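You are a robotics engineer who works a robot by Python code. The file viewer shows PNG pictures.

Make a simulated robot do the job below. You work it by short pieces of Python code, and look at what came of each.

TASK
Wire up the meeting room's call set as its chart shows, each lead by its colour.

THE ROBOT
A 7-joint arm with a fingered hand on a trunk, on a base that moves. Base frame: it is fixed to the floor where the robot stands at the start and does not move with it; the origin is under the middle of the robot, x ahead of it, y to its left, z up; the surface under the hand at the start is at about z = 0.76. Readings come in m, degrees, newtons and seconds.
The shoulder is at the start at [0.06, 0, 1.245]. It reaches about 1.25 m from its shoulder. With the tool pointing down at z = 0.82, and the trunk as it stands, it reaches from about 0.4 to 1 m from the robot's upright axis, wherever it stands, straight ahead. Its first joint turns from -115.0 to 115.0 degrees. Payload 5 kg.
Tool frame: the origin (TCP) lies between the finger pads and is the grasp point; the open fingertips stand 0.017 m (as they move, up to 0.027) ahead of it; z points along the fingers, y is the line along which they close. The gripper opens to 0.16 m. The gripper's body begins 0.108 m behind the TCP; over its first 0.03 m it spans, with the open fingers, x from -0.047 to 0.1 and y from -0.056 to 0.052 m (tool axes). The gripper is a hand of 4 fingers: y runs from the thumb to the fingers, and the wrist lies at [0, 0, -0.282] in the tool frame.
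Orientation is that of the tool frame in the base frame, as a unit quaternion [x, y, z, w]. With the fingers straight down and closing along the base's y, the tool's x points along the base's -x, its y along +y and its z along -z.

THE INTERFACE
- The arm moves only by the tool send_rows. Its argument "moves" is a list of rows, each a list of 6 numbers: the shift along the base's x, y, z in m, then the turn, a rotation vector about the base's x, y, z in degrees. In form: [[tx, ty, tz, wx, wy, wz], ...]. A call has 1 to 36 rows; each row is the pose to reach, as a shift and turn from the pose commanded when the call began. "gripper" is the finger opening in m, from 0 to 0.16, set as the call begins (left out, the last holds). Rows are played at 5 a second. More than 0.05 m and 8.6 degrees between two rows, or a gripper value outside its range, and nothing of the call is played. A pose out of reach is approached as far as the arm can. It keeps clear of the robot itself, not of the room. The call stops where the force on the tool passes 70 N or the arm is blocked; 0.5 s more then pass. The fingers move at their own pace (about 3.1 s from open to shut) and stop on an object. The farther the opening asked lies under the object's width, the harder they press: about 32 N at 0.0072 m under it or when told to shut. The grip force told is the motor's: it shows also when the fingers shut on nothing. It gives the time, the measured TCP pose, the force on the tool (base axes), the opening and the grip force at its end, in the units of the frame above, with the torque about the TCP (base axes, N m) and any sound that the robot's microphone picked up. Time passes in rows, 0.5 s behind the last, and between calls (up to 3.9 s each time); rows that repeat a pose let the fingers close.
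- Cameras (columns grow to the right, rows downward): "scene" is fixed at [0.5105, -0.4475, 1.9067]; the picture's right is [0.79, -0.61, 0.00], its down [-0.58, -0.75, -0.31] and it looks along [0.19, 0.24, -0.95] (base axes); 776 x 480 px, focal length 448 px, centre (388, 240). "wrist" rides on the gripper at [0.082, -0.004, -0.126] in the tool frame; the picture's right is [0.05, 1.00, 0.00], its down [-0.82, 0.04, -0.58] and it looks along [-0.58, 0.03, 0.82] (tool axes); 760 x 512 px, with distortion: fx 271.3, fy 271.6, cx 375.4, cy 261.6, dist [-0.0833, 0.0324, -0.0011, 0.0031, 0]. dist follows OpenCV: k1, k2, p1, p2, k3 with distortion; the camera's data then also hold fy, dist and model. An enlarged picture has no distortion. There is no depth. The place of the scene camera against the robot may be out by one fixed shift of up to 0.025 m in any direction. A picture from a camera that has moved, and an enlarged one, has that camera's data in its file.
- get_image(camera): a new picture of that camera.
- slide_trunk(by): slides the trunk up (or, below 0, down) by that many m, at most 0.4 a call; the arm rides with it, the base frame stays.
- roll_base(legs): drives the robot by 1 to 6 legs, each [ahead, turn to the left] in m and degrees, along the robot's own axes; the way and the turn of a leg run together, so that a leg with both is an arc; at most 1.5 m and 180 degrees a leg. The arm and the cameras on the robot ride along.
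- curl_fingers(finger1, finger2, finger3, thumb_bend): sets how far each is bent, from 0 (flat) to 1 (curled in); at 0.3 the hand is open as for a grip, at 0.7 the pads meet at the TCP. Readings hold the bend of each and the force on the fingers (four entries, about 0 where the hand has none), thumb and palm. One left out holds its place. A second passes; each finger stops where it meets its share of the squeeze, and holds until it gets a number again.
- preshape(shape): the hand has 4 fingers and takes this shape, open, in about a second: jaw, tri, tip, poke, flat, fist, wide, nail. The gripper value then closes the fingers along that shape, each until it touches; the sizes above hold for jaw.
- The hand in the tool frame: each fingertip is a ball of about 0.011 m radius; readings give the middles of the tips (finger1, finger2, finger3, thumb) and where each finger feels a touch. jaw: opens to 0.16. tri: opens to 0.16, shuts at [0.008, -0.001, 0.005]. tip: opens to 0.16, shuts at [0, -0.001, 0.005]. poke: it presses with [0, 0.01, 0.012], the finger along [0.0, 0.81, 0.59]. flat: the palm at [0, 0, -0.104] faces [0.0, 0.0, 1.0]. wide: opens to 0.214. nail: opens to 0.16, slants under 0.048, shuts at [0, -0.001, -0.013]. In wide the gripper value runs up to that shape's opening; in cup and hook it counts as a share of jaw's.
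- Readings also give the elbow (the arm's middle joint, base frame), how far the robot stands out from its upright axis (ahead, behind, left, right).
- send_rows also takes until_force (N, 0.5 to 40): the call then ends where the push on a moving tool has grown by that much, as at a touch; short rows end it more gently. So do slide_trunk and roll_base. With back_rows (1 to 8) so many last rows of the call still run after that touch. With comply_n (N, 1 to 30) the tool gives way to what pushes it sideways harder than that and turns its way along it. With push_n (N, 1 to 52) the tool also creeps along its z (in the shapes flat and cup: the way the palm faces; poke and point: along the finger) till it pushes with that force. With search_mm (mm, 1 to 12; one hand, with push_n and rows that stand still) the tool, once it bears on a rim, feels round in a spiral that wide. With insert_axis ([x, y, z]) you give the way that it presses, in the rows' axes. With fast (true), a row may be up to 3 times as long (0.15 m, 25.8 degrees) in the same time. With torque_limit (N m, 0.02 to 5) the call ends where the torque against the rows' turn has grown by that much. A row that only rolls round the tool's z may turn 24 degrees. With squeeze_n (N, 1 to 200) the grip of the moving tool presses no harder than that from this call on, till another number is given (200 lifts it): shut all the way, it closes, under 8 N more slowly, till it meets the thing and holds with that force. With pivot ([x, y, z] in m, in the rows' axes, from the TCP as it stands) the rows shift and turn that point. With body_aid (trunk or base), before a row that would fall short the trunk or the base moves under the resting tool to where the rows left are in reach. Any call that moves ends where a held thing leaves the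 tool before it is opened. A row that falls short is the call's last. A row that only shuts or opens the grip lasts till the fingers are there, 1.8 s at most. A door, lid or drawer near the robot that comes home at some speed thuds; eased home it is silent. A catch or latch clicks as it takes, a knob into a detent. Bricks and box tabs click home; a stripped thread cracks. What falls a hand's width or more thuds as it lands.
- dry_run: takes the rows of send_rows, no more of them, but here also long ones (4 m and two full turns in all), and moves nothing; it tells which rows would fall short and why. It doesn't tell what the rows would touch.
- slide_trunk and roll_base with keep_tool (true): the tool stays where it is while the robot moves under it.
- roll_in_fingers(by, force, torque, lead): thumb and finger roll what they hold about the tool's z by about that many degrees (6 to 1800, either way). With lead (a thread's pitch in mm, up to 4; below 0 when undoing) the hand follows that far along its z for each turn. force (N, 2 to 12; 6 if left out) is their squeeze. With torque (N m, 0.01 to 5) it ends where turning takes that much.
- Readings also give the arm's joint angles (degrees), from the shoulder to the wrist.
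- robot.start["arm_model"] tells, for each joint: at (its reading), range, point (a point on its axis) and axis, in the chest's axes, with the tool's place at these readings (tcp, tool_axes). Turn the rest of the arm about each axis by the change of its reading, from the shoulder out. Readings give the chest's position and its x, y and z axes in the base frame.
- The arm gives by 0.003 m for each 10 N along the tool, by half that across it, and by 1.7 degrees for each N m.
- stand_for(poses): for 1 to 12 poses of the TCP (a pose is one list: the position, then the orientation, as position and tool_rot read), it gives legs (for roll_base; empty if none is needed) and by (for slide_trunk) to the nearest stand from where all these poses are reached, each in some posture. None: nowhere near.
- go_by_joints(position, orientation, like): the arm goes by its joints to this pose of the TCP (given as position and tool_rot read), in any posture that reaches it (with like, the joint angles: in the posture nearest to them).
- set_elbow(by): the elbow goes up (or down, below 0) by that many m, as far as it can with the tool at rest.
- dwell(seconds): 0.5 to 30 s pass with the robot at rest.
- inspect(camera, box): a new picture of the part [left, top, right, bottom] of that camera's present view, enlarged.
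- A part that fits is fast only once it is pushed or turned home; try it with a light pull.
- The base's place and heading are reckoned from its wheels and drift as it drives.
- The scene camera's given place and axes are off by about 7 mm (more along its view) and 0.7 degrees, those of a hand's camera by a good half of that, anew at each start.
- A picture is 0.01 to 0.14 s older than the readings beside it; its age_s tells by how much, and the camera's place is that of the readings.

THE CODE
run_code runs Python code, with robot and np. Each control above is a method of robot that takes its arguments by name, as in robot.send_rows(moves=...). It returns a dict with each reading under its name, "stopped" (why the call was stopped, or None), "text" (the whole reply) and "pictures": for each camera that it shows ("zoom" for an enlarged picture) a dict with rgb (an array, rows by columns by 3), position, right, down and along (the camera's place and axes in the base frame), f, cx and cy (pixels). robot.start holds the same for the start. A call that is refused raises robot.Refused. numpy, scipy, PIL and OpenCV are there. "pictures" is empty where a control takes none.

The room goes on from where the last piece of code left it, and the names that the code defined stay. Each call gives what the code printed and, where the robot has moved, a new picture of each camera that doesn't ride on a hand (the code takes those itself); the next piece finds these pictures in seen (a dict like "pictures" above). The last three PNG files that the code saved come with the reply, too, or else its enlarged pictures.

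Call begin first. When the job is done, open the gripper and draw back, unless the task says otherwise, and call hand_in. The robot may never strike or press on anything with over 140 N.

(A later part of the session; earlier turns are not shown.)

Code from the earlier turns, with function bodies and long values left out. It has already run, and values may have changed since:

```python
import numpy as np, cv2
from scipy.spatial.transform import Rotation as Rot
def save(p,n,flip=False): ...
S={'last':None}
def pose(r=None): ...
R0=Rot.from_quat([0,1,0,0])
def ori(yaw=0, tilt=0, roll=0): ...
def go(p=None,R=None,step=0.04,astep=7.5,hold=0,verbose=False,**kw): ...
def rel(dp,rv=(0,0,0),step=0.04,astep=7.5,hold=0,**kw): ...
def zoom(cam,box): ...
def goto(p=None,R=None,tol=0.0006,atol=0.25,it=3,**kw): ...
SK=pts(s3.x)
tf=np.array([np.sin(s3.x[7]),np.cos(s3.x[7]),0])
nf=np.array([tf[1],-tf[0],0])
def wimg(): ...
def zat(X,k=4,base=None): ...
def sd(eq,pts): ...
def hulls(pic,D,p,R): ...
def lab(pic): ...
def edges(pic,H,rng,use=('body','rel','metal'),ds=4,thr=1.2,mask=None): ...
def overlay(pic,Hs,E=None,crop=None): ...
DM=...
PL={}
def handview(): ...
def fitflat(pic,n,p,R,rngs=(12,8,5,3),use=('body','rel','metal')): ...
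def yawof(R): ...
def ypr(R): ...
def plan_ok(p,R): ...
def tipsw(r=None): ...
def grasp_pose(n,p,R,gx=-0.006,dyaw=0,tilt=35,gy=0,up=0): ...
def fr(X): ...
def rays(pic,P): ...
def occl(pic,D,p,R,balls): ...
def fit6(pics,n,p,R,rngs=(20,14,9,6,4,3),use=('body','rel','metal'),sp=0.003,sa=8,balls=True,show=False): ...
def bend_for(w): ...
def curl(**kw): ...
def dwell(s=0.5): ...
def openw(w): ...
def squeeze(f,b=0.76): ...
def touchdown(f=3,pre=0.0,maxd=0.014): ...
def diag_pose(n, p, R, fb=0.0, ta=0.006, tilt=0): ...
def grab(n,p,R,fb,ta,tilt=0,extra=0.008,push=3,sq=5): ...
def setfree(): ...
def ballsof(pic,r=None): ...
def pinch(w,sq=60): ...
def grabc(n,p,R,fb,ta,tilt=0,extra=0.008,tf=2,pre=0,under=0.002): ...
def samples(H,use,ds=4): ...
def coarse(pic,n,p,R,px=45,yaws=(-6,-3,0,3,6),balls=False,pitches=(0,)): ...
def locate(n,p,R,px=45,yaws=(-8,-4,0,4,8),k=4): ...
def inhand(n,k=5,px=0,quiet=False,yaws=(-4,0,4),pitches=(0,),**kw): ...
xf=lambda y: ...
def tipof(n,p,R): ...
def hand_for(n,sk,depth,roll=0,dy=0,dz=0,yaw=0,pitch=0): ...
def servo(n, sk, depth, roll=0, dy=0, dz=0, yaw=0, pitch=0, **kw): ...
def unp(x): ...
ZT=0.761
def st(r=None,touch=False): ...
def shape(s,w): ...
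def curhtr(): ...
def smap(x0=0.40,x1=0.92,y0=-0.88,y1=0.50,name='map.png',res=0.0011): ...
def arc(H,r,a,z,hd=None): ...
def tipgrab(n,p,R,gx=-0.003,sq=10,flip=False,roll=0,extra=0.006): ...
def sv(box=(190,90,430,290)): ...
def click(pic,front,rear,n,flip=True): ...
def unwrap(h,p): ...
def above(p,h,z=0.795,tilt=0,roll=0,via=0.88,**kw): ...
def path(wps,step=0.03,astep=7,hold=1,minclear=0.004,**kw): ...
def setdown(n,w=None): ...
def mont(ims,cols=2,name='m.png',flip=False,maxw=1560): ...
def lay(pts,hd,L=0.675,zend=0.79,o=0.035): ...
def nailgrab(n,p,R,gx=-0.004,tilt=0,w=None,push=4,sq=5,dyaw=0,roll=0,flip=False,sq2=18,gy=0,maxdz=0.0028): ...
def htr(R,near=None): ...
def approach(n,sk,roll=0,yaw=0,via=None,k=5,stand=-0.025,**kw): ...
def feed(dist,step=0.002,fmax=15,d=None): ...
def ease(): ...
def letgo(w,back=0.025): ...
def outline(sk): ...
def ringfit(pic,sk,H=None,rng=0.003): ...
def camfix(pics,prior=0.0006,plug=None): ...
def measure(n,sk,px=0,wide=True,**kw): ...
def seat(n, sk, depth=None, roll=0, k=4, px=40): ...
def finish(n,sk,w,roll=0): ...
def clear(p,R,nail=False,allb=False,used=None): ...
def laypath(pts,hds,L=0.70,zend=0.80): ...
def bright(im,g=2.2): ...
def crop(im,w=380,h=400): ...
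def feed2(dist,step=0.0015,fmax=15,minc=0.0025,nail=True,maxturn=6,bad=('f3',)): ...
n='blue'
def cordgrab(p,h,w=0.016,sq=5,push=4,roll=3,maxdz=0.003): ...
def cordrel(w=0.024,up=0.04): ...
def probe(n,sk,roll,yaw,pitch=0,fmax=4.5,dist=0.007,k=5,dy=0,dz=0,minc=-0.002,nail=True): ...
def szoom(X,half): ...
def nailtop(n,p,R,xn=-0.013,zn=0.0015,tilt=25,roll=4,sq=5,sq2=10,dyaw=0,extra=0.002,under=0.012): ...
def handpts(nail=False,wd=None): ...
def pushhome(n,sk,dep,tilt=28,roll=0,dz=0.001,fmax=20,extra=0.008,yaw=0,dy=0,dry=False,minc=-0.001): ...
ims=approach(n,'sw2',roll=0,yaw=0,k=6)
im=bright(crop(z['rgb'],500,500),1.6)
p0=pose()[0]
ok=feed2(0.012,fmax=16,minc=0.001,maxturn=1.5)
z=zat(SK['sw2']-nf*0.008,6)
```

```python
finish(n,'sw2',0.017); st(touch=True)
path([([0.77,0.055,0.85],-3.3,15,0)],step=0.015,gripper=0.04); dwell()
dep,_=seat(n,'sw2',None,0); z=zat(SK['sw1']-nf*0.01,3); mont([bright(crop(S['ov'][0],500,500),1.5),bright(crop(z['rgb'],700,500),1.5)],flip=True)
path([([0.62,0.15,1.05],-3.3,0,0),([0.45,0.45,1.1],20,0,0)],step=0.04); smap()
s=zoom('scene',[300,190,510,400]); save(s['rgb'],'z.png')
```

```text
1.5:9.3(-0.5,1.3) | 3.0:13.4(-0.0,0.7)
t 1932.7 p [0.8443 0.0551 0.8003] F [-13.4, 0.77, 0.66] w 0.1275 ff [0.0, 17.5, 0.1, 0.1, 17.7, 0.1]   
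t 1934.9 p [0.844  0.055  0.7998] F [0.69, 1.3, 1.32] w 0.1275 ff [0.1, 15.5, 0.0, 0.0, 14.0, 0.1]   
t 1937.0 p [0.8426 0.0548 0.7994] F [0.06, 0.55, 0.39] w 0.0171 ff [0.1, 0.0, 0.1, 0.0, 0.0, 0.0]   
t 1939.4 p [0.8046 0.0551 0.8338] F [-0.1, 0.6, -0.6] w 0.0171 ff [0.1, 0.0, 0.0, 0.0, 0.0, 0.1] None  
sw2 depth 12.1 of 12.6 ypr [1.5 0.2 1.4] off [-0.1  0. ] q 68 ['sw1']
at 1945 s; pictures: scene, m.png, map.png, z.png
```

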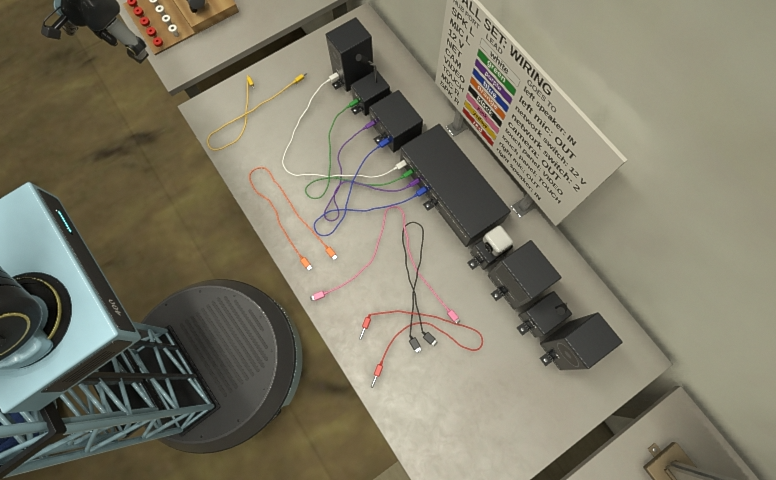

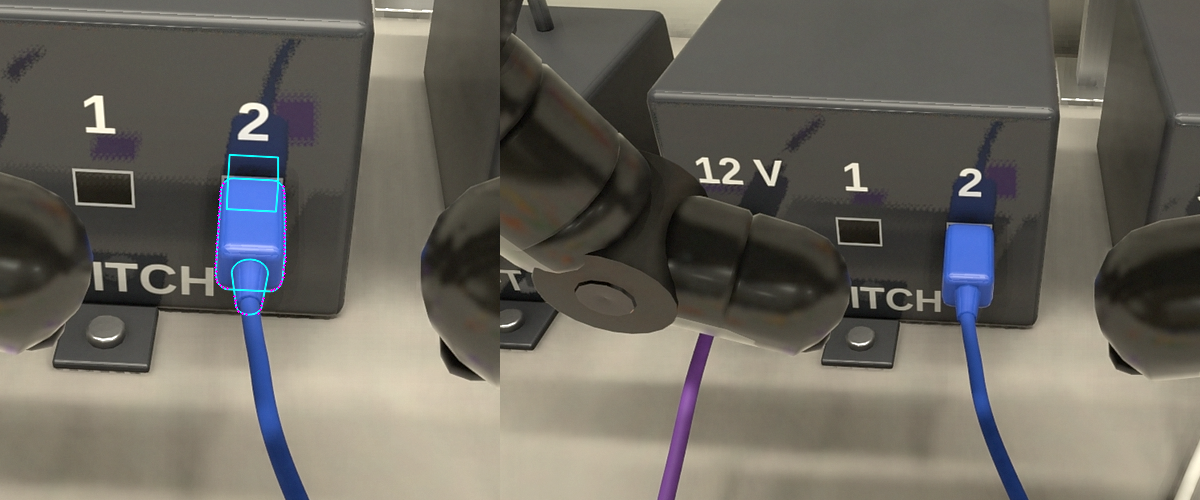

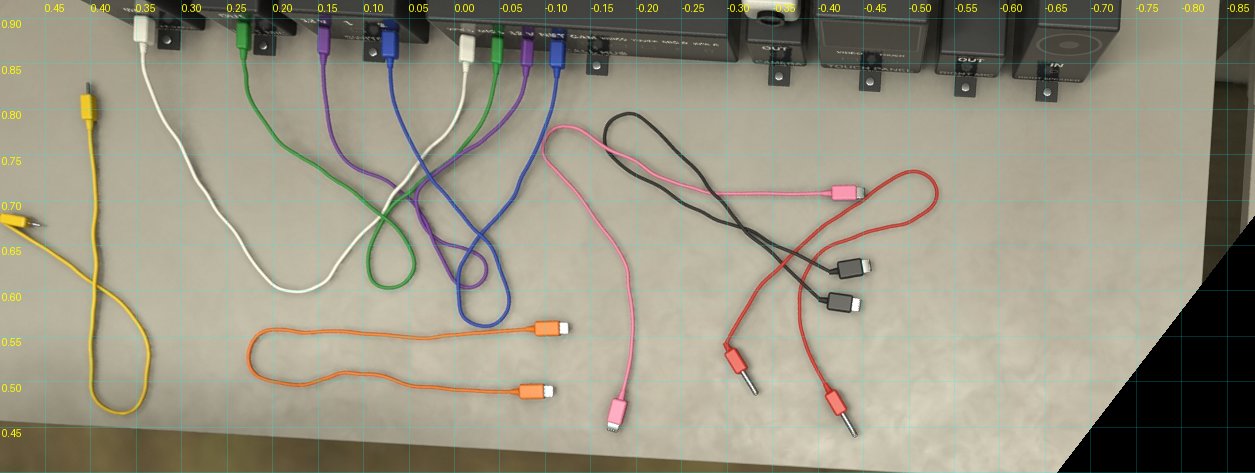

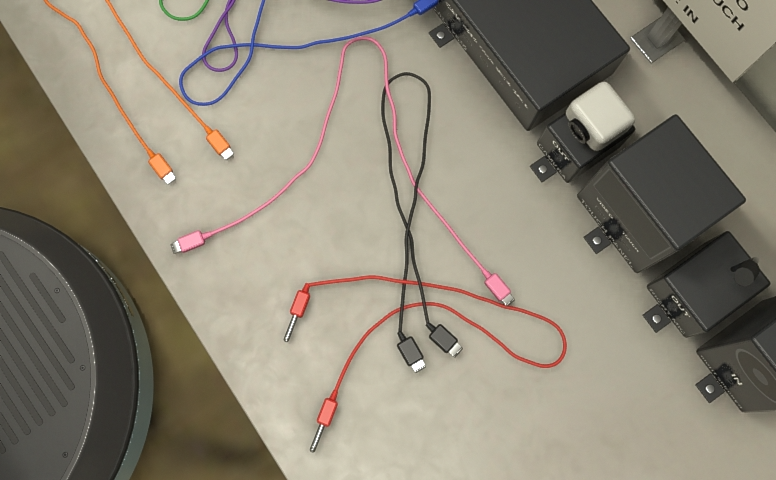

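```python
a=zoom('scene',[380,215,460,300]); b=zoom('scene',[385,295,455,355])
mont([bright(a['rgb'],1.1),bright(b['rgb'],1.1)],flip=False)
```

```text
at 1945 s; pictures: m.png
```

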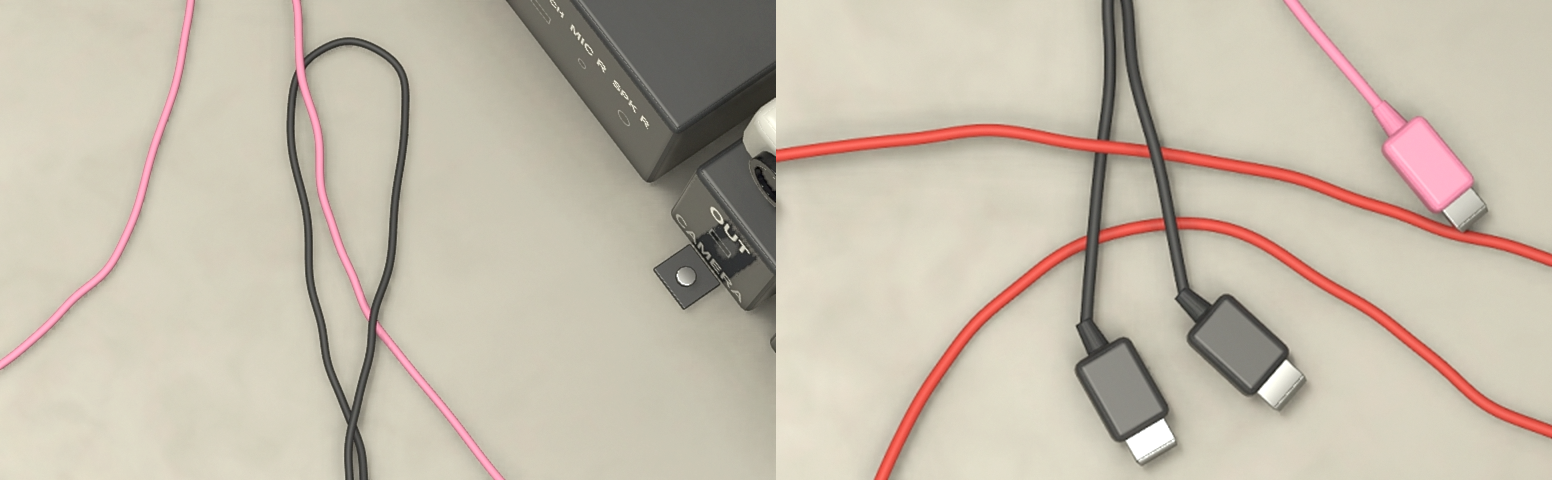

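```python
n='pink'
p=np.array([0.467,-0.18,0.767]); R=Rot.from_euler('z',170,degrees=True)
path([([0.52,0.15,1.05],-40,0,0),([0.52,-0.15,0.98],-120,0,0)],step=0.04,astep=8,gripper=0.026)
above(p,170,z=0.81); p,R=locate(n,p,R,px=80,yaws=(-12,-6,0,6,12)); lov=crop(S['lov'],500,500)
w=wimg(); mont([lov,w['rgb']],flip=True)
```

```text
located [ 0.4669 -0.1778  0.7669] 164.5
at 1953 s; pictures: scene, m.png
```

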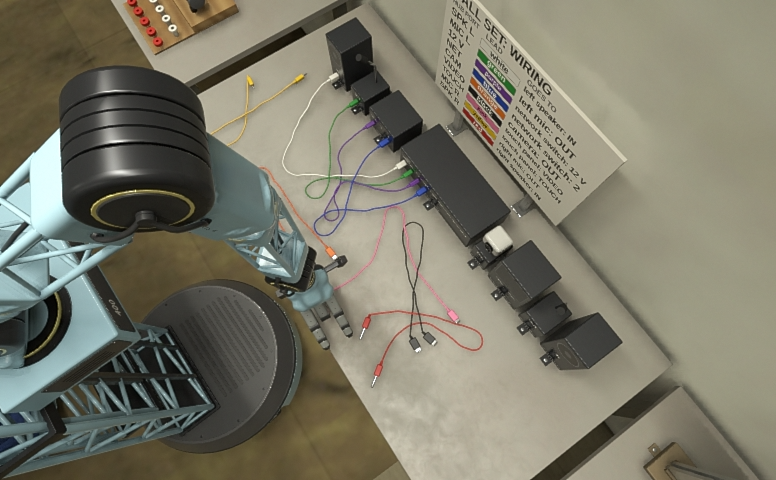

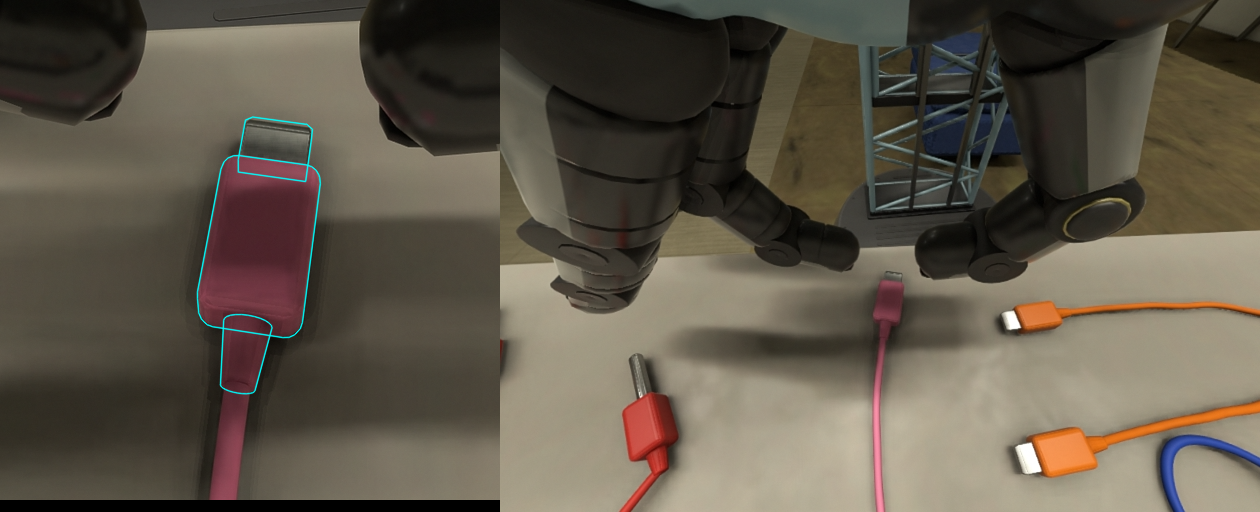

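```python
nailgrab(n,p,R,gx=-0.004,roll=3)
rel([0,0,0.02],step=0.01,hold=1); dwell(); pp,RR=inhand(n,px=30,k=4); st(touch=True)
path([([0.50,-0.20,0.92],-185),([0.56,-0.26,1.08],-160),([0.60,-0.28,1.24],-130)],step=0.018,astep=5); dwell(); st()
s1=zoom('scene',[300,150,520,370])['rgb']; w=wimg(); mont([s1,w['rgb'][::-1,::-1]],flip=False)
```

```text
t 1959.4 p [ 0.4729 -0.1816  0.7593] F [0.7, -0.1, 1.4] w 0.0264 ff [0.0, 0.0, 0.0, 0.0, 1.8, 0.1] [None, None, None, [0.0001, -0.0259, -0.0017]] STOP stopped in row 18: the force on the tool changed by as much  
touch dz -0.0007
t 1962.2 p [ 0.4713 -0.1826  0.7591] F [-0.36, -0.92, 4.64] w 0.013 ff [0.1, 3.7, 3.0, 0.1, 5.4, 0.0] [None, [-0.0004, 0.0081, -0.0118], [-0.0302, 0.1081, 0.0061], [0.0, -0.0125, -0.0107]]  
t 1965.0 p [ 0.4725 -0.1812  0.77  ] F [0.13, -0.13, -0.47] w 0.1082 ff [0.0, 15.2, 0.0, 0.1, 15.0, 0.1] [None, [-0.0001, 0.0083, -0.0122], None, [-0.0006, -0.0093, -0.0132]]  
in hand [-7.6 -0.7 -4.9] rel [ 0.8 -5.6 -1.2] world [ 0.4649 -0.1769  0.7946] [165.2  -5.5   1.7] q 107 0.86
t 1966.3 p [ 0.4719 -0.1806  0.7898] F [-0.06, 0.05, -0.51] w 0.1114 ff [0.1, 15.2, 0.0, 0.0, 15.1, 0.0] [None, [-0.0001, 0.008, -0.0118], None, [0.0006, -0.0093, -0.013]]  
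t 1973.9 p [ 0.5997 -0.2806  1.242 ] F [0.26, -0.15, -0.29] w 0.1114 ff [0.1, 14.9, 0.0, 0.0, 14.7, 0.1]
at 1974 s; pictures: scene, m.png
```

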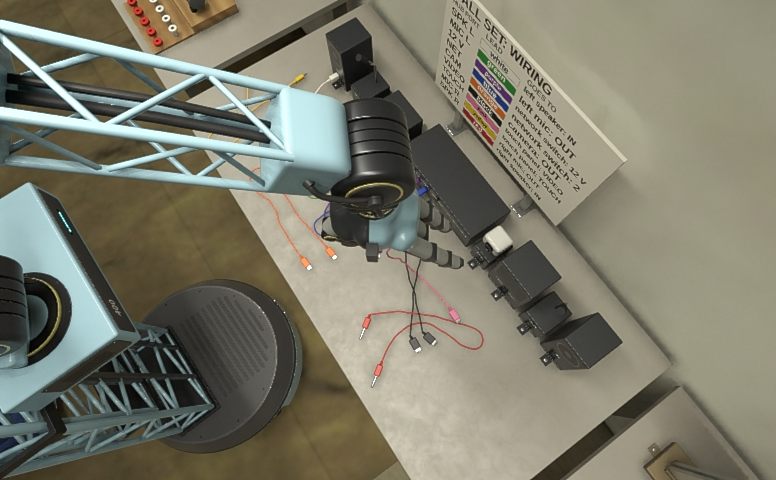

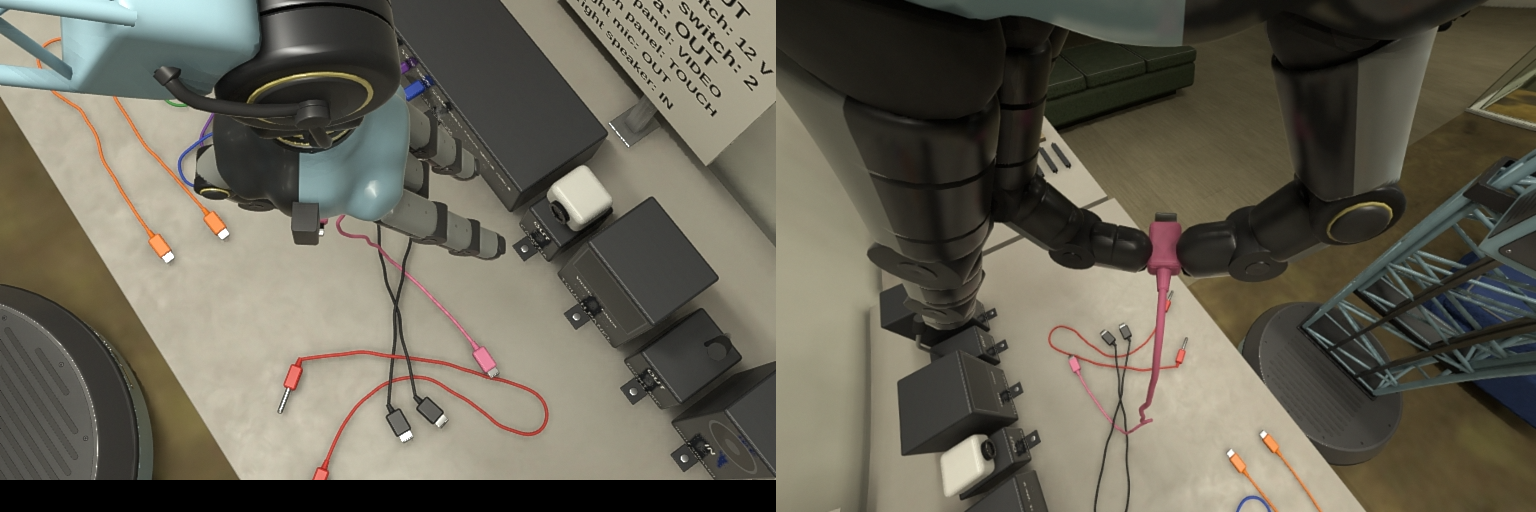

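```python
path([([0.64,-0.30,1.36],-110),([0.64,-0.32,1.52],-90)],step=0.015,astep=5); dwell(2); st()
w=wimg(); z=zat(np.array([0.66,-0.31,0.80]),3,w); mont([z['rgb'],w['rgb']],flip=True)
```

```text
t 1981.4 p [ 0.6404 -0.3215  1.5173] F [0.01, 0.05, -0.57] w 0.1114 ff [0.0, 14.9, 0.0, 0.1, 14.7, 0.0]
at 1982 s; pictures: scene, m.png
```

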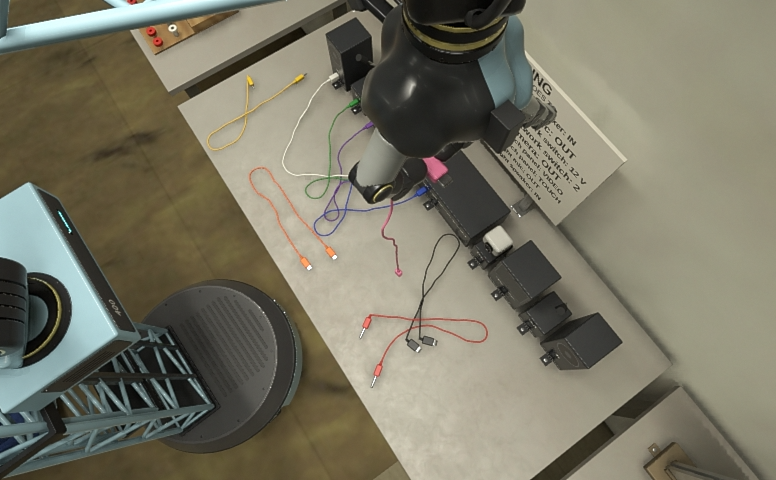

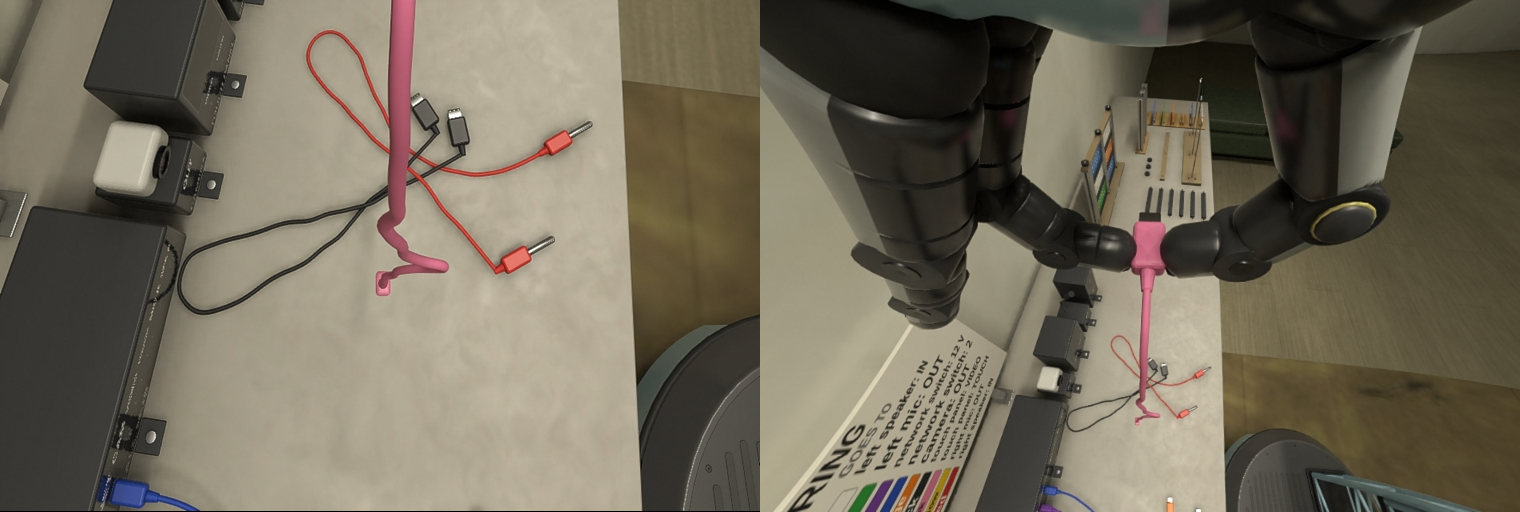

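```python
path([([0.60,0.0,1.52],-40),([0.60,0.34,1.50],0)],step=0.025,astep=5); dwell(2)
wps=laypath([(0.60,0.34),(0.77,0.39),(0.75,0.46),(0.55,0.46),(0.52,0.285)],[0,0,-10,-60,-90],L=0.70)
path(wps,step=0.015,astep=5); dwell(); st()
p,R=setdown(n,w=0.026); PL['pink'][0]=(p,R)
path([([0.52,0.28,0.95],-90)],step=0.035); path([([0.42,-0.2,1.1],-70),([0.3,-0.6,1.15],-70)],step=0.04); smap()
```

```text
arc 0.628
t 2009.9 p [0.523  0.2866 0.7989] F [0.18, 0.08, -0.06] w 0.1111 ff [0.0, 14.5, 0.0, 0.1, 14.5, 0.1]   
t 2012.3 p [0.5214 0.2859 0.7685] F [-0.3, -1.4, 4.3] w 0.1103 ff [3.5, 14.6, 0.1, 0.0, 14.5, 0.1]  STOP stopped in row 3: the force on the tool changed by as much a 
located [0.5225 0.2825 0.7669] -98.9
at 2022 s; pictures: scene, map.png
```

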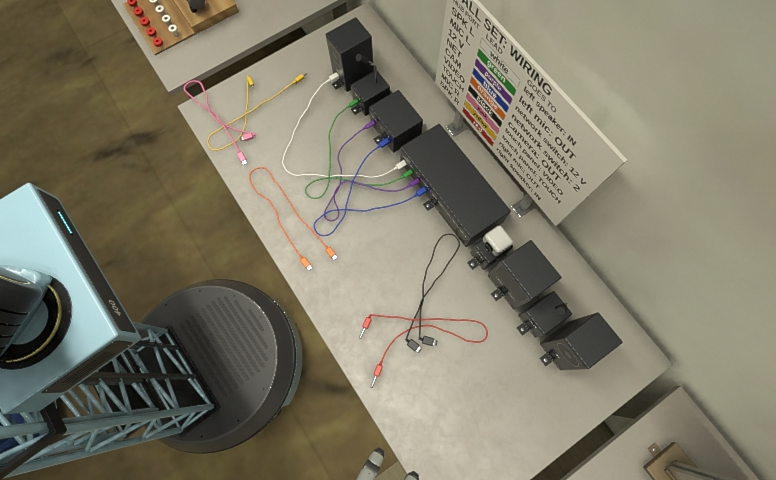

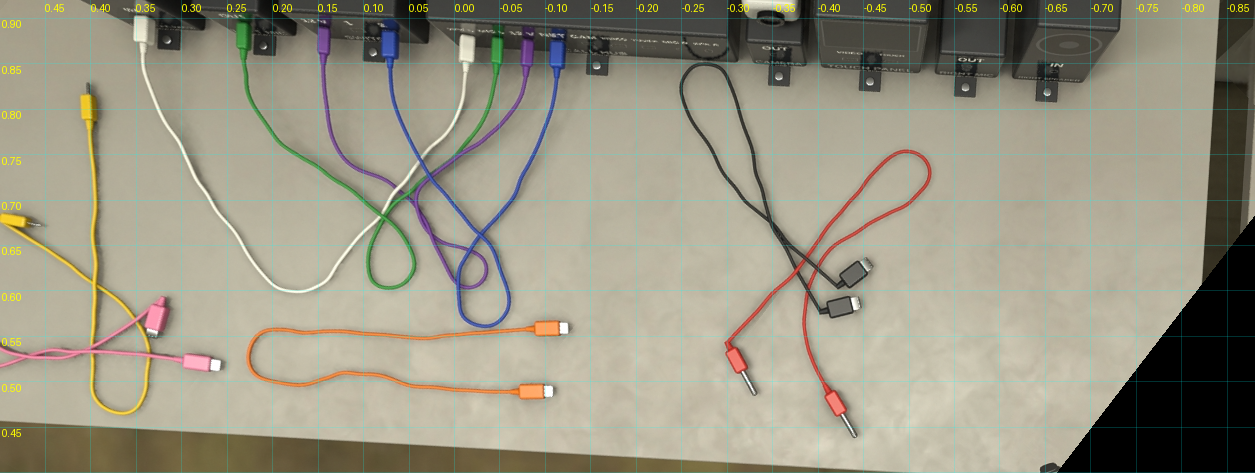

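```python
n='red'
p=np.array([0.478,-0.417,0.768]); R=Rot.from_euler('z',-148,degrees=True)
path([([0.48,-0.45,0.98],-130)],step=0.04,astep=8,gripper=0.023)
above(p,-148,z=0.81); p,R=locate(n,p,R,px=80,yaws=(-12,-6,0,6,12)); lov=crop(S['lov'],500,500)
nailgrab(n,p,R,gx=-0.004,roll=2)
rel([0,0,0.02],step=0.01,hold=1); dwell(); pp,RR=inhand(n,px=30,k=4); st(touch=True)
path([([0.50,-0.48,0.90],-140),([0.54,-0.58,1.02],-120),([0.56,-0.66,1.12],-100)],step=0.015,astep=5); dwell(); st()
w=wimg(); mont([lov,w['rgb']],flip=True)
```

```text
located [ 0.4761 -0.4189  0.7684] -149.2
t 2033.0 p [ 0.4782 -0.4191  0.7598] F [0.1, -0.4, 1.5] w 0.0227 ff [0.0, 0.0, 0.0, 0.0, 1.7, 0.0] [None, None, None, [0.0002, -0.0235, -0.0019]] STOP stopped in row 18: the force on the tool changed by as much  
touch dz 0.0001
t 2035.7 p [ 0.4802 -0.4209  0.7609] F [1.17, -2.1, 4.94] w 0.0106 ff [3.0, 4.3, 2.2, 0.0, 4.4, 0.0] [[0.0299, 0.1079, 0.0061], [0.0002, 0.0064, -0.0121], [-0.0304, 0.1064, 0.0056], [0.0002, -0.0078, -0.0142]]  
t 2038.4 p [ 0.4786 -0.4195  0.7698] F [0.2, 0.01, -0.21] w 0.1286 ff [0.1, 15.8, 0.0, 0.0, 15.8, 0.1] [None, [-0.0001, 0.0064, -0.0122], None, [0.0, -0.0085, -0.0142]]  
in hand [-2.9 -0.5 -9.6] rel [-0.3  0.1 -3.5] world [ 0.4766 -0.4194  0.7991] [-149.5    0.2   -1.5] q 153 0.99
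t 2039.8 p [ 0.4804 -0.4193  0.7891] F [-0.34, 0.11, 0.01] w 0.1236 ff [0.1, 16.0, 0.1, 0.0, 15.8, 0.0] [None, [-0.0004, 0.0064, -0.0122], None, [0.0002, -0.0072, -0.0133]]  
t 2047.7 p [ 0.5591 -0.6602  1.1211] F [-0.21, -0.06, -0.29] w 0.1236 ff [0.1, 15.8, 0.1, 0.1, 15.8, 0.0]
at 2048 s; pictures: scene, m.png
```

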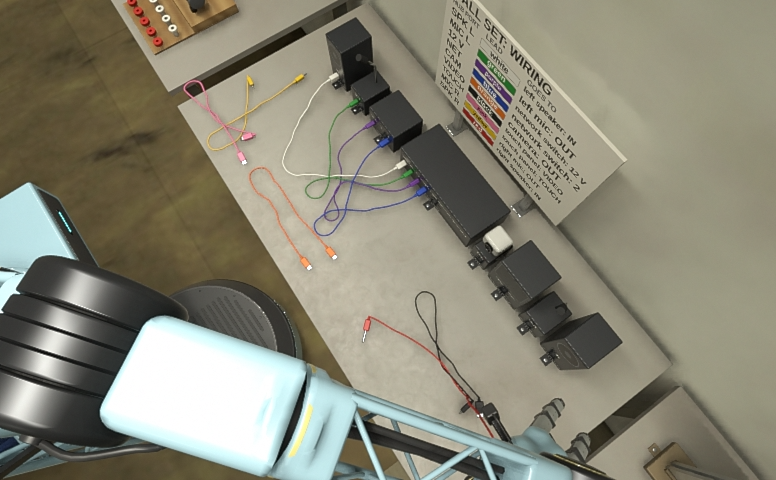

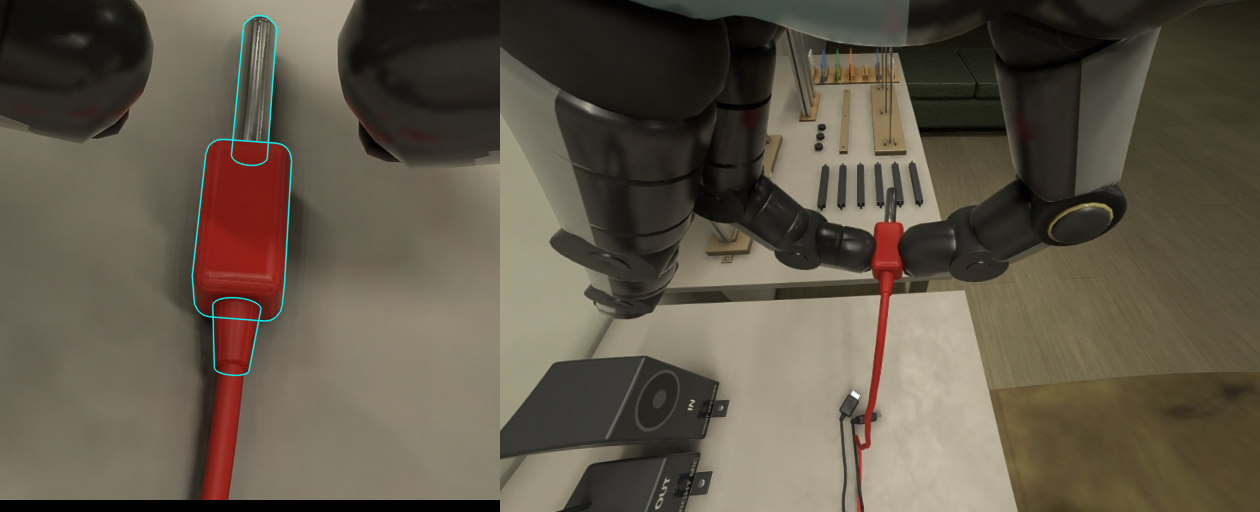

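```python
path([([0.54,-0.58,1.25],-90),([0.53,-0.48,1.38],-80),([0.53,-0.44,1.53],-70)],step=0.015,astep=5); dwell(2); st()
w=wimg(); z=zat(np.array([0.56,-0.48,0.80]),3,w); mont([z['rgb'],w['rgb']],flip=True)
```

```text
t 2057.8 p [ 0.5306 -0.4395  1.5284] F [-0.06, 0.12, -0.54] w 0.1236 ff [0.0, 15.6, 0.1, 0.1, 15.6, 0.1]
at 2058 s; pictures: scene, m.png
```

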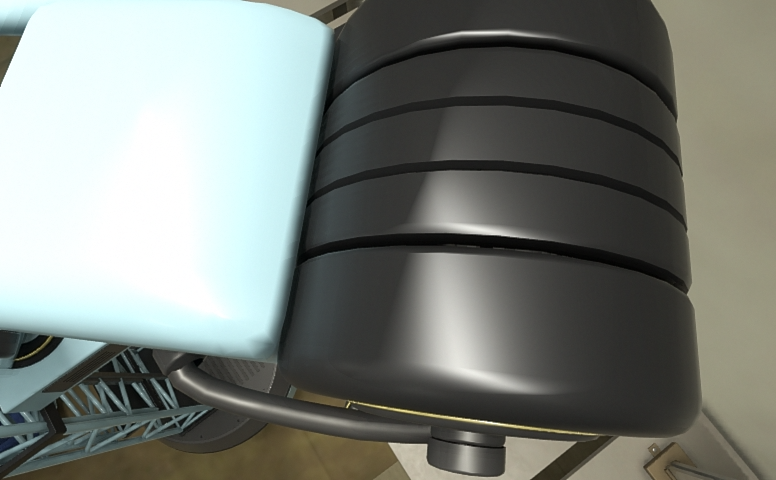

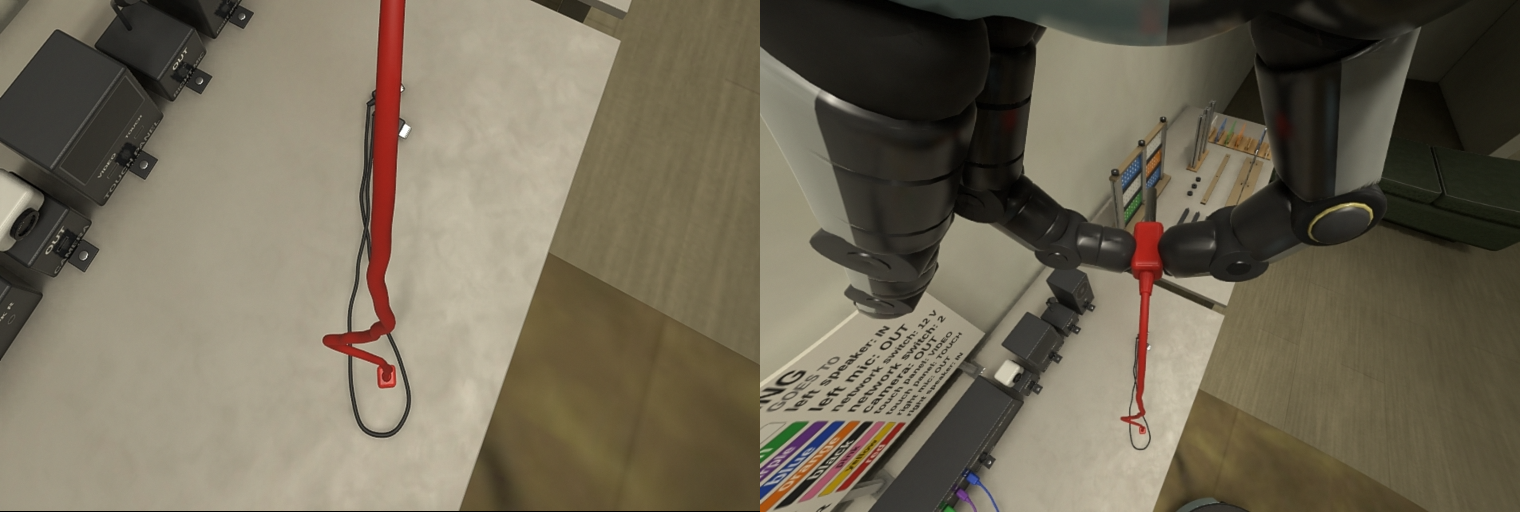

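```python
path([([0.53,-0.46,1.505],-70),([0.50,-0.68,1.49],-60)],step=0.02,astep=5); dwell(2)
wps=laypath([(0.50,-0.68),(0.66,-0.70),(0.62,-0.76),(0.54,-0.74),(0.73,-0.72)],[-60,-40,-20,-10,-3],L=0.72)
path(wps,step=0.015,astep=5); dwell(); st()
p,R=setdown(n,w=0.023); PL['red'][0]=(p,R)
path([([0.68,-0.68,0.95],-10)],step=0.035); path([([0.55,-0.2,1.1],0),([0.42,0.30,1.15],0)],step=0.045); smap()
```

```text
arc 0.507
Traceback (most recent call last):
  File "code177", line 3, in <module>
    path(wps,step=0.015,astep=5); dwell(); st()
    ~~~~^^^^^^^^^^^^^^^^^^^^^^^^
RuntimeError: dry run: would fall short: row 3, 4, 5, 6, 7, 8 (row 3: the arm is stretched; short by 0.015 m and 0.0 degrees; no clear posture reaches the last pose from here; it does with the base 0.2 m ahead and 0.0 to the left; it does with the tool turned by [-22.0, -20.0, 0.0] degrees about the base axes; with body_aid the robot looks for a place from which the rows are in reach)
fingertips at the last pose, as now
at 2077 s; pictures: scene
```

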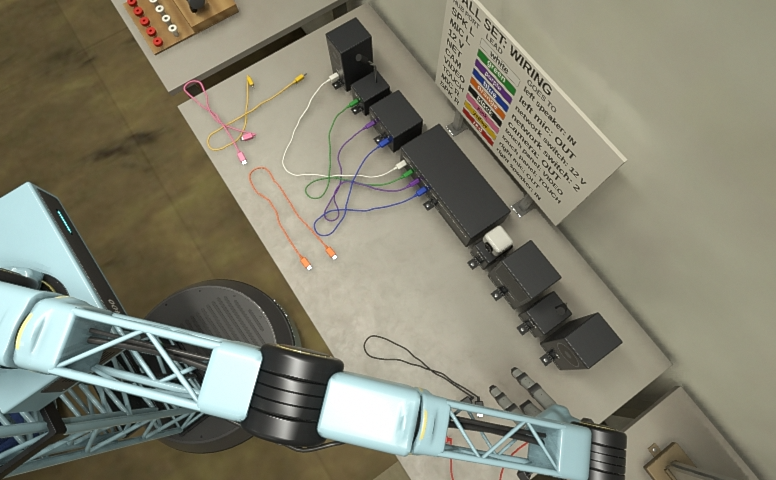

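```python
print(curhtr())
path([([0.675,-0.70,0.80],-5)],step=0.012,astep=5); dwell(); st()
p,R=setdown(n,w=0.023); PL['red'][0]=(p,R)
path([([0.64,-0.66,0.95],-10)],step=0.035); path([([0.55,-0.2,1.1],0),([0.42,0.30,1.15],0)],step=0.045); smap()
```

```text
(array([ 0.6688, -0.7283,  0.8825]), np.float64(-5.501664100223844), np.float64(0.11444202485368499), np.float64(0.005498712235766488))
t 2079.9 p [ 0.6755 -0.7     0.8008] F [-0.05, 0.46, 0.36] w 0.1235 ff [0.1, 15.6, 0.0, 0.0, 15.6, 0.0]   
t 2083.4 p [ 0.677  -0.7002  0.7599] F [0.0, 1.6, 1.4] w 0.1273 ff [0.2, 16.6, 0.0, 0.0, 16.5, 0.1]  STOP stopped in row 8: the force on the tool changed by as much a 
located [ 0.6875 -0.6975  0.7684] 19.7
at 2094 s; pictures: scene, map.png
```

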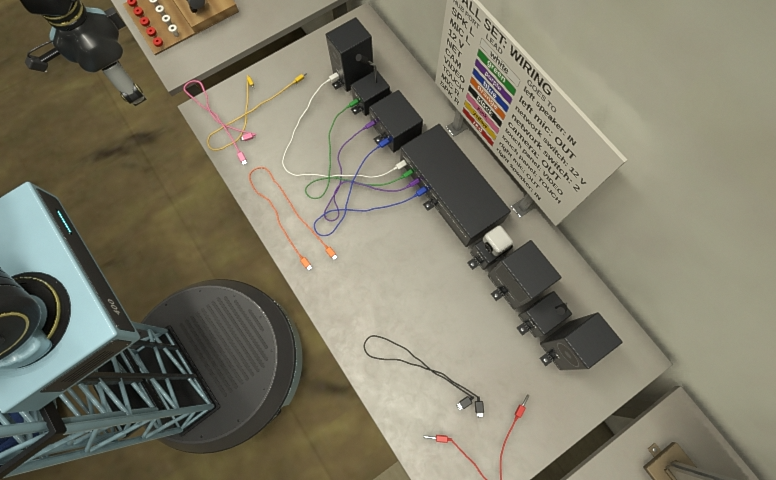

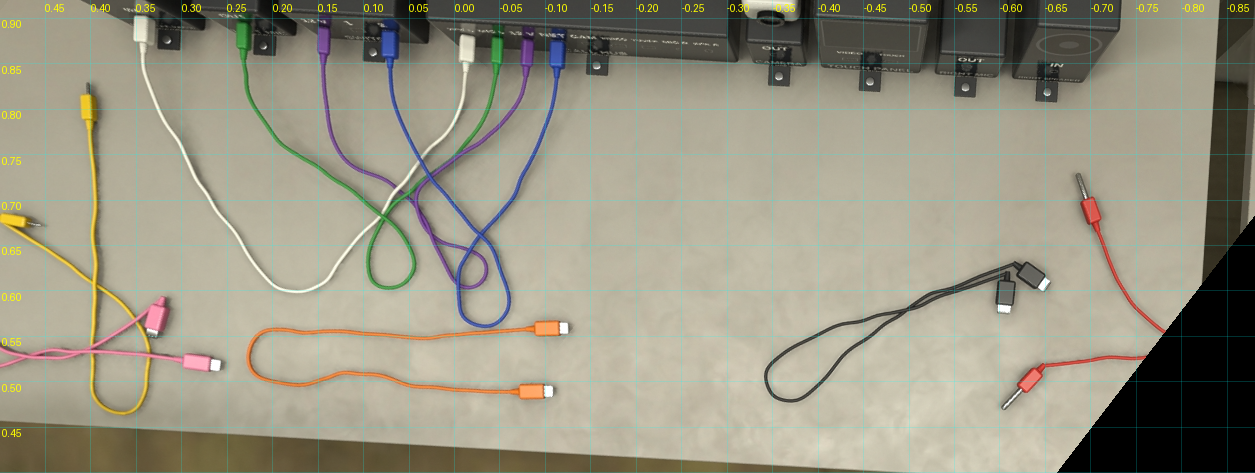

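```python
n='orange'
p=np.array([0.559,-0.10,0.767]); R=Rot.from_euler('z',-88,degrees=True)
path([([0.55,0.0,1.0],-60)],step=0.04,astep=8,gripper=0.026)
above(p,-88,z=0.80); p,R=locate(n,p,R,px=80,yaws=(-8,-4,0,4,8)); lov=crop(S['lov'],500,500)
path([(np.r_[p[:2],0.805],yawof(R),28,7)],astep=6)
nailtop(n,p,R,xn=-0.0135,zn=0.0008,tilt=28,roll=7,sq2=16)
rel([0,0,0.02],step=0.01,hold=1); dwell(); pp,RR=inhand(n,px=40,k=5,yaws=(-4,0,4),pitches=(-6,0,6)); st(touch=True)
mont([lov,bright(crop(S['ov'][0],500,500),1.3)],flip=True)
for sk in ('cam','h5'):
  for dep in (0.005,0.009):
    t,Rh=hand_for(n,sk,dep,0); print(sk,round(dep,3),np.round(htr(Rh),1),clear(t,Rh,True,True))
```

```text
located [ 0.5586 -0.102   0.7669] -88.5
t 2108.2 p [ 0.5589 -0.089   0.7643] F [0.33, -0.08, 0.41] w 0.019 ff [0.1, 0.0, 0.0, 0.0, 0.1, 0.1] None  
err [-0.7  0.7 -1.3]
planned [-12.7  -0.2   3.8]
t 2109.9 p [ 0.559  -0.0889  0.7646] F [0.11, 0.13, 0.67] w 0.0103 ff [0.5, 2.6, 0.0, 0.1, 2.3, 0.1] [[0.0358, 0.1101, 0.0043], [-0.0044, 0.0072, -0.0035], None, [-0.0017, -0.0101, -0.004]]  
t 2112.9 p [ 0.5596 -0.0888  0.7791] F [0.28, 0.25, -0.41] w 0.1266 ff [0.1, 5.5, 0.1, 0.0, 5.2, 0.0] [None, [-0.0033, 0.007, -0.0024], None, [-0.0032, -0.0091, -0.0033]]  
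[[0.0006, 0.0135, -0.0117], [0.0003, -0.0189, -0.0143]]
in hand [-12.2  -2.2   4.7] rel [-3.7 29.2 -8.5] world [ 0.5574 -0.1026  0.8   ] [-92.    1.5   0.5] q 63 0.9
t 2114.3 p [ 0.5597 -0.0903  0.799 ] F [0.12, -0.01, -0.34] w 0.129 ff [0.0, 5.5, 0.0, 0.1, 5.3, 0.0] [None, [-0.0041, 0.0066, -0.0034], None, [-0.0031, -0.01, -0.0033]]  
cam 0.005 [-0.  29.6  6.6] [(0.0081, 'f3', 'hub'), (0.0248, 'th', 'cam'), (0.0259, 'th', 'tp'), (0.0943, 'th', 'micR')]
cam 0.009 [-0.  29.6  6.6] [(0.0041, 'f3', 'hub'), (0.0208, 'th', 'cam'), (0.0219, 'th', 'tp'), (0.0922, 'th', 'micR')]
h5 0.005 [-0.  29.6  6.6] [(0.0028, 'f2', 'plug h4'), (0.0081, 'f3', 'hub'), (0.015, 'f1', 'plug h1'), (0.0175, 'f2', 'plug h3')]
h5 0.009 [-0.  29.6  6.6] [(0.0009, 'f2', 'plug h4'), (0.0041, 'f3', 'hub'), (0.0113, 'f1', 'plug h1'), (0.0154, 'f2', 'plug h3')]
at 2114 s; pictures: scene, m.png
```

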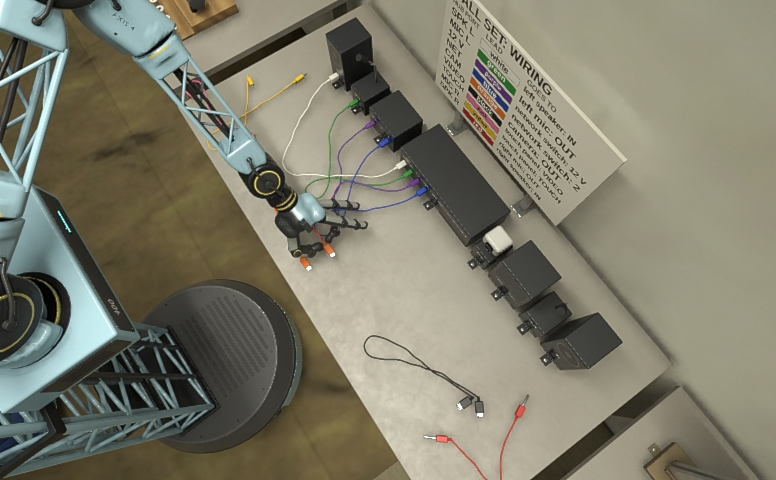

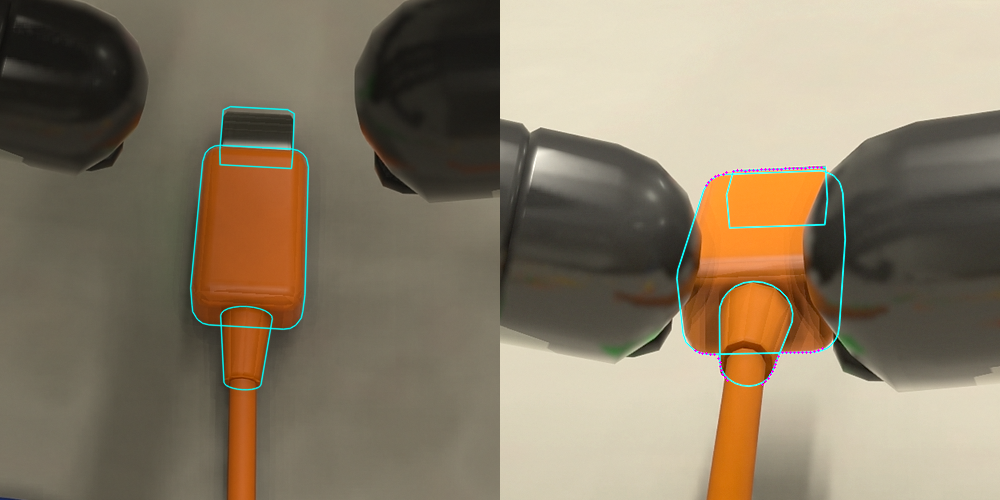

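```python
src='''
def fine(t,Rh,tol=(0.0006,0.0006,0.0004),it=7,g=0.6):
    for i in range(it):
        p1,R1=pose(); e=t-p1; rv=(Rh*R1.inv()).as_rotvec(degrees=True)
        if np.all(np.abs(e)<np.array(tol)) and np.linalg.norm(rv)<0.6: break
        if np.linalg.norm(S['last'].get('mean force',[0,0,0]))>2.5: break
        rel(e*g,rv*g,step=0.004,hold=3)
    return t-pose()[0]
def nailtop(n,p,R,xn=-0.0135,zn=0.002,tilt=25,roll=5,sq=5,sq2=16,dyaw=0,extra=0.002,under=0.012):
    D=DM[n]; Rh=ori(yawof(R)+dyaw,tilt,roll); t=p+R.apply([xn,0,zn])-Rh.apply([0,-0.001,-0.0025])
    c=clear(t,Rh,True); assert c[0]>0.002,c
    goto(t+[0,0,0.015],Rh,it=1,gripper=float(D['W']+extra),squeeze_n=20,step=0.015,hold=1)
    go(t+[0,0,0.001],Rh,step=0.004,hold=3); e=fine(t,Rh); st(touch=True); print('err',(-e*1000).round(1))
    if np.linalg.norm(S['last']['mean force'])>2.5:
        rel([0,0,0.02],step=0.01); raise RuntimeError('touched early')
    p1,R1=pose(); S['ih']=(R1.inv().apply(p-p1),R1.inv()*R); print('planned',(S['ih'][0]*1000).round(1),ypr(R0*S['ih'][1]))
    g=float(max(0,D['W']-under))
    rel([0,0,0],gripper=g,squeeze_n=sq,hold=5); st(touch=True)
    rel([0,0,0.014],step=0.004)
    if sq2: rel([0,0,0],gripper=0.0,squeeze_n=sq2,hold=2)
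    curl(finger1=0,finger3=0); st(touch=True); print(S['last']['fingertips'][1::2])
    if min(S['last']['finger forces'][1],S['last']['finger forces'][4])<0.8: raise RuntimeError('nothing held')
def setdown2(n,w=None):
    pp,RR=inhand(n,quiet=True); dz=pp[2]-(ZT+DM[n]['H']/2)
    if dz>0.006: rel([0,0,-(dz-0.004)],step=0.01)
    r=touchdown(1.5,maxd=0.007); st(); p1,R1=pose(); pp=p1+R1.apply(S['ih'][0]); RR=R1*S['ih'][1]
    rel([0,0,0.0005],gripper=w or float(DM[n]['W']+0.008),squeeze_n=20,hold=2); rel([0,0,0.035],step=0.01,hold=1)
    path([(np.r_[pp[:2],0.80],curhtr()[1],0,0)],astep=6); dwell()
    return locate(n,pp,RR,px=60,yaws=(-24,-16,-8,0,8,16,24))
'''
open('h40.py','w').write(src); exec(src)
path([([0.56,-0.15,0.81],-88,29,7),([0.585,-0.25,0.80],-80,29,7)],step=0.012); dwell()
p,R=setdown2(n); lov=crop(S['lov'],500,500)
path([(np.r_[p[:2],0.805],yawof(R),25,6)],astep=6)
nailtop(n,p,R,xn=-0.014,zn=0.002,tilt=25,roll=6)
rel([0,0,0.02],step=0.01,hold=1); dwell(); pp,RR=inhand(n,px=40,k=5,yaws=(-4,0,4),pitches=(-6,0,6)); st(touch=True)
mont([lov,bright(crop(S['ov'][0],500,500),1.3)],flip=True)
for sk in ('cam','h5'):
  for dep in (0.005,0.009):
    t,Rh=hand_for(n,sk,dep,0); print(sk,round(dep,3),np.round(htr(Rh),1),clear(t,Rh,True,True))
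```

```text
t 2121.2 p [ 0.5848 -0.2485  0.7662] F [-0.9, 0.1, 0.5] w 0.129 ff [0.0, 5.7, 0.0, 0.0, 5.4, 0.1]  STOP stopped in row 5: the force on the tool changed by as much a 
located [ 0.5852 -0.2623  0.7669] -83.9
t 2138.4 p [ 0.5849 -0.25    0.767 ] F [-0.06, 0.01, 0.12] w 0.0193 ff [0.0, 0.0, 0.1, 0.0, 0.0, 0.0] None  
err [-0.2 -0.7  0.2]
planned [-11.1  -1.    5.2] [-0.2 25.  -6.2]
t 2140.7 p [ 0.5871 -0.2483  0.7673] F [0.14, 0.3, 1.11] w 0.0093 ff [3.7, 3.8, 0.0, 0.0, 3.7, 0.0] [[0.0336, 0.1053, 0.006], [-0.0029, 0.0068, -0.0018], None, [-0.0023, -0.0098, -0.0025]]  
t 2143.7 p [ 0.586  -0.2489  0.7801] F [0.09, 0.1, -0.3] w 0.1247 ff [0.0, 13.5, 0.1, 0.1, 13.3, 0.0] [None, [-0.0033, 0.0065, -0.0025], None, [-0.0023, -0.0096, -0.0025]]  
[[0.0004, 0.0141, -0.0109], [-0.0005, -0.0177, -0.0146]]
in hand [-11.4  -1.1   6.7] rel [-0.4 27.1 -4. ] world [ 0.5868 -0.2625  0.797 ] [-84.3   2.3   1.8] q 67 0.84
t 2145.1 p [ 0.5871 -0.2495  0.7981] F [-0.43, -0.07, -0.3] w 0.1272 ff [0.0, 13.5, 0.0, 0.0, 13.4, 0.0] [None, [-0.0036, 0.0062, -0.0015], None, [-0.0027, -0.0099, -0.0024]]  
cam 0.005 [-2.9 27.2  3.8] [(0.0011, 'f3', 'hub'), (0.0255, 'th', 'cam'), (0.0273, 'th', 'tp'), (0.0935, 'f3', 'plug h4')]
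cam 0.009 [-2.9 27.2  3.8] [(-0.0029, 'f3', 'hub'), (0.0215, 'th', 'cam'), (0.0233, 'th', 'tp'), (0.0935, 'f3', 'plug h4')]
h5 0.005 [-2.9 27.2  3.8] [(0.0011, 'f3', 'hub'), (0.0037, 'f2', 'plug h4'), (0.0085, 'f1', 'plug h1'), (0.0157, 'f2', 'plug h3')]
h5 0.009 [-2.9 27.2  3.8] [(-0.0029, 'f3', 'hub'), (0.001, 'f2', 'plug h4'), (0.0048, 'f1', 'plug h1'), (0.0139, 'f2', 'plug h3')]
at 2145 s; pictures: scene, m.png
```

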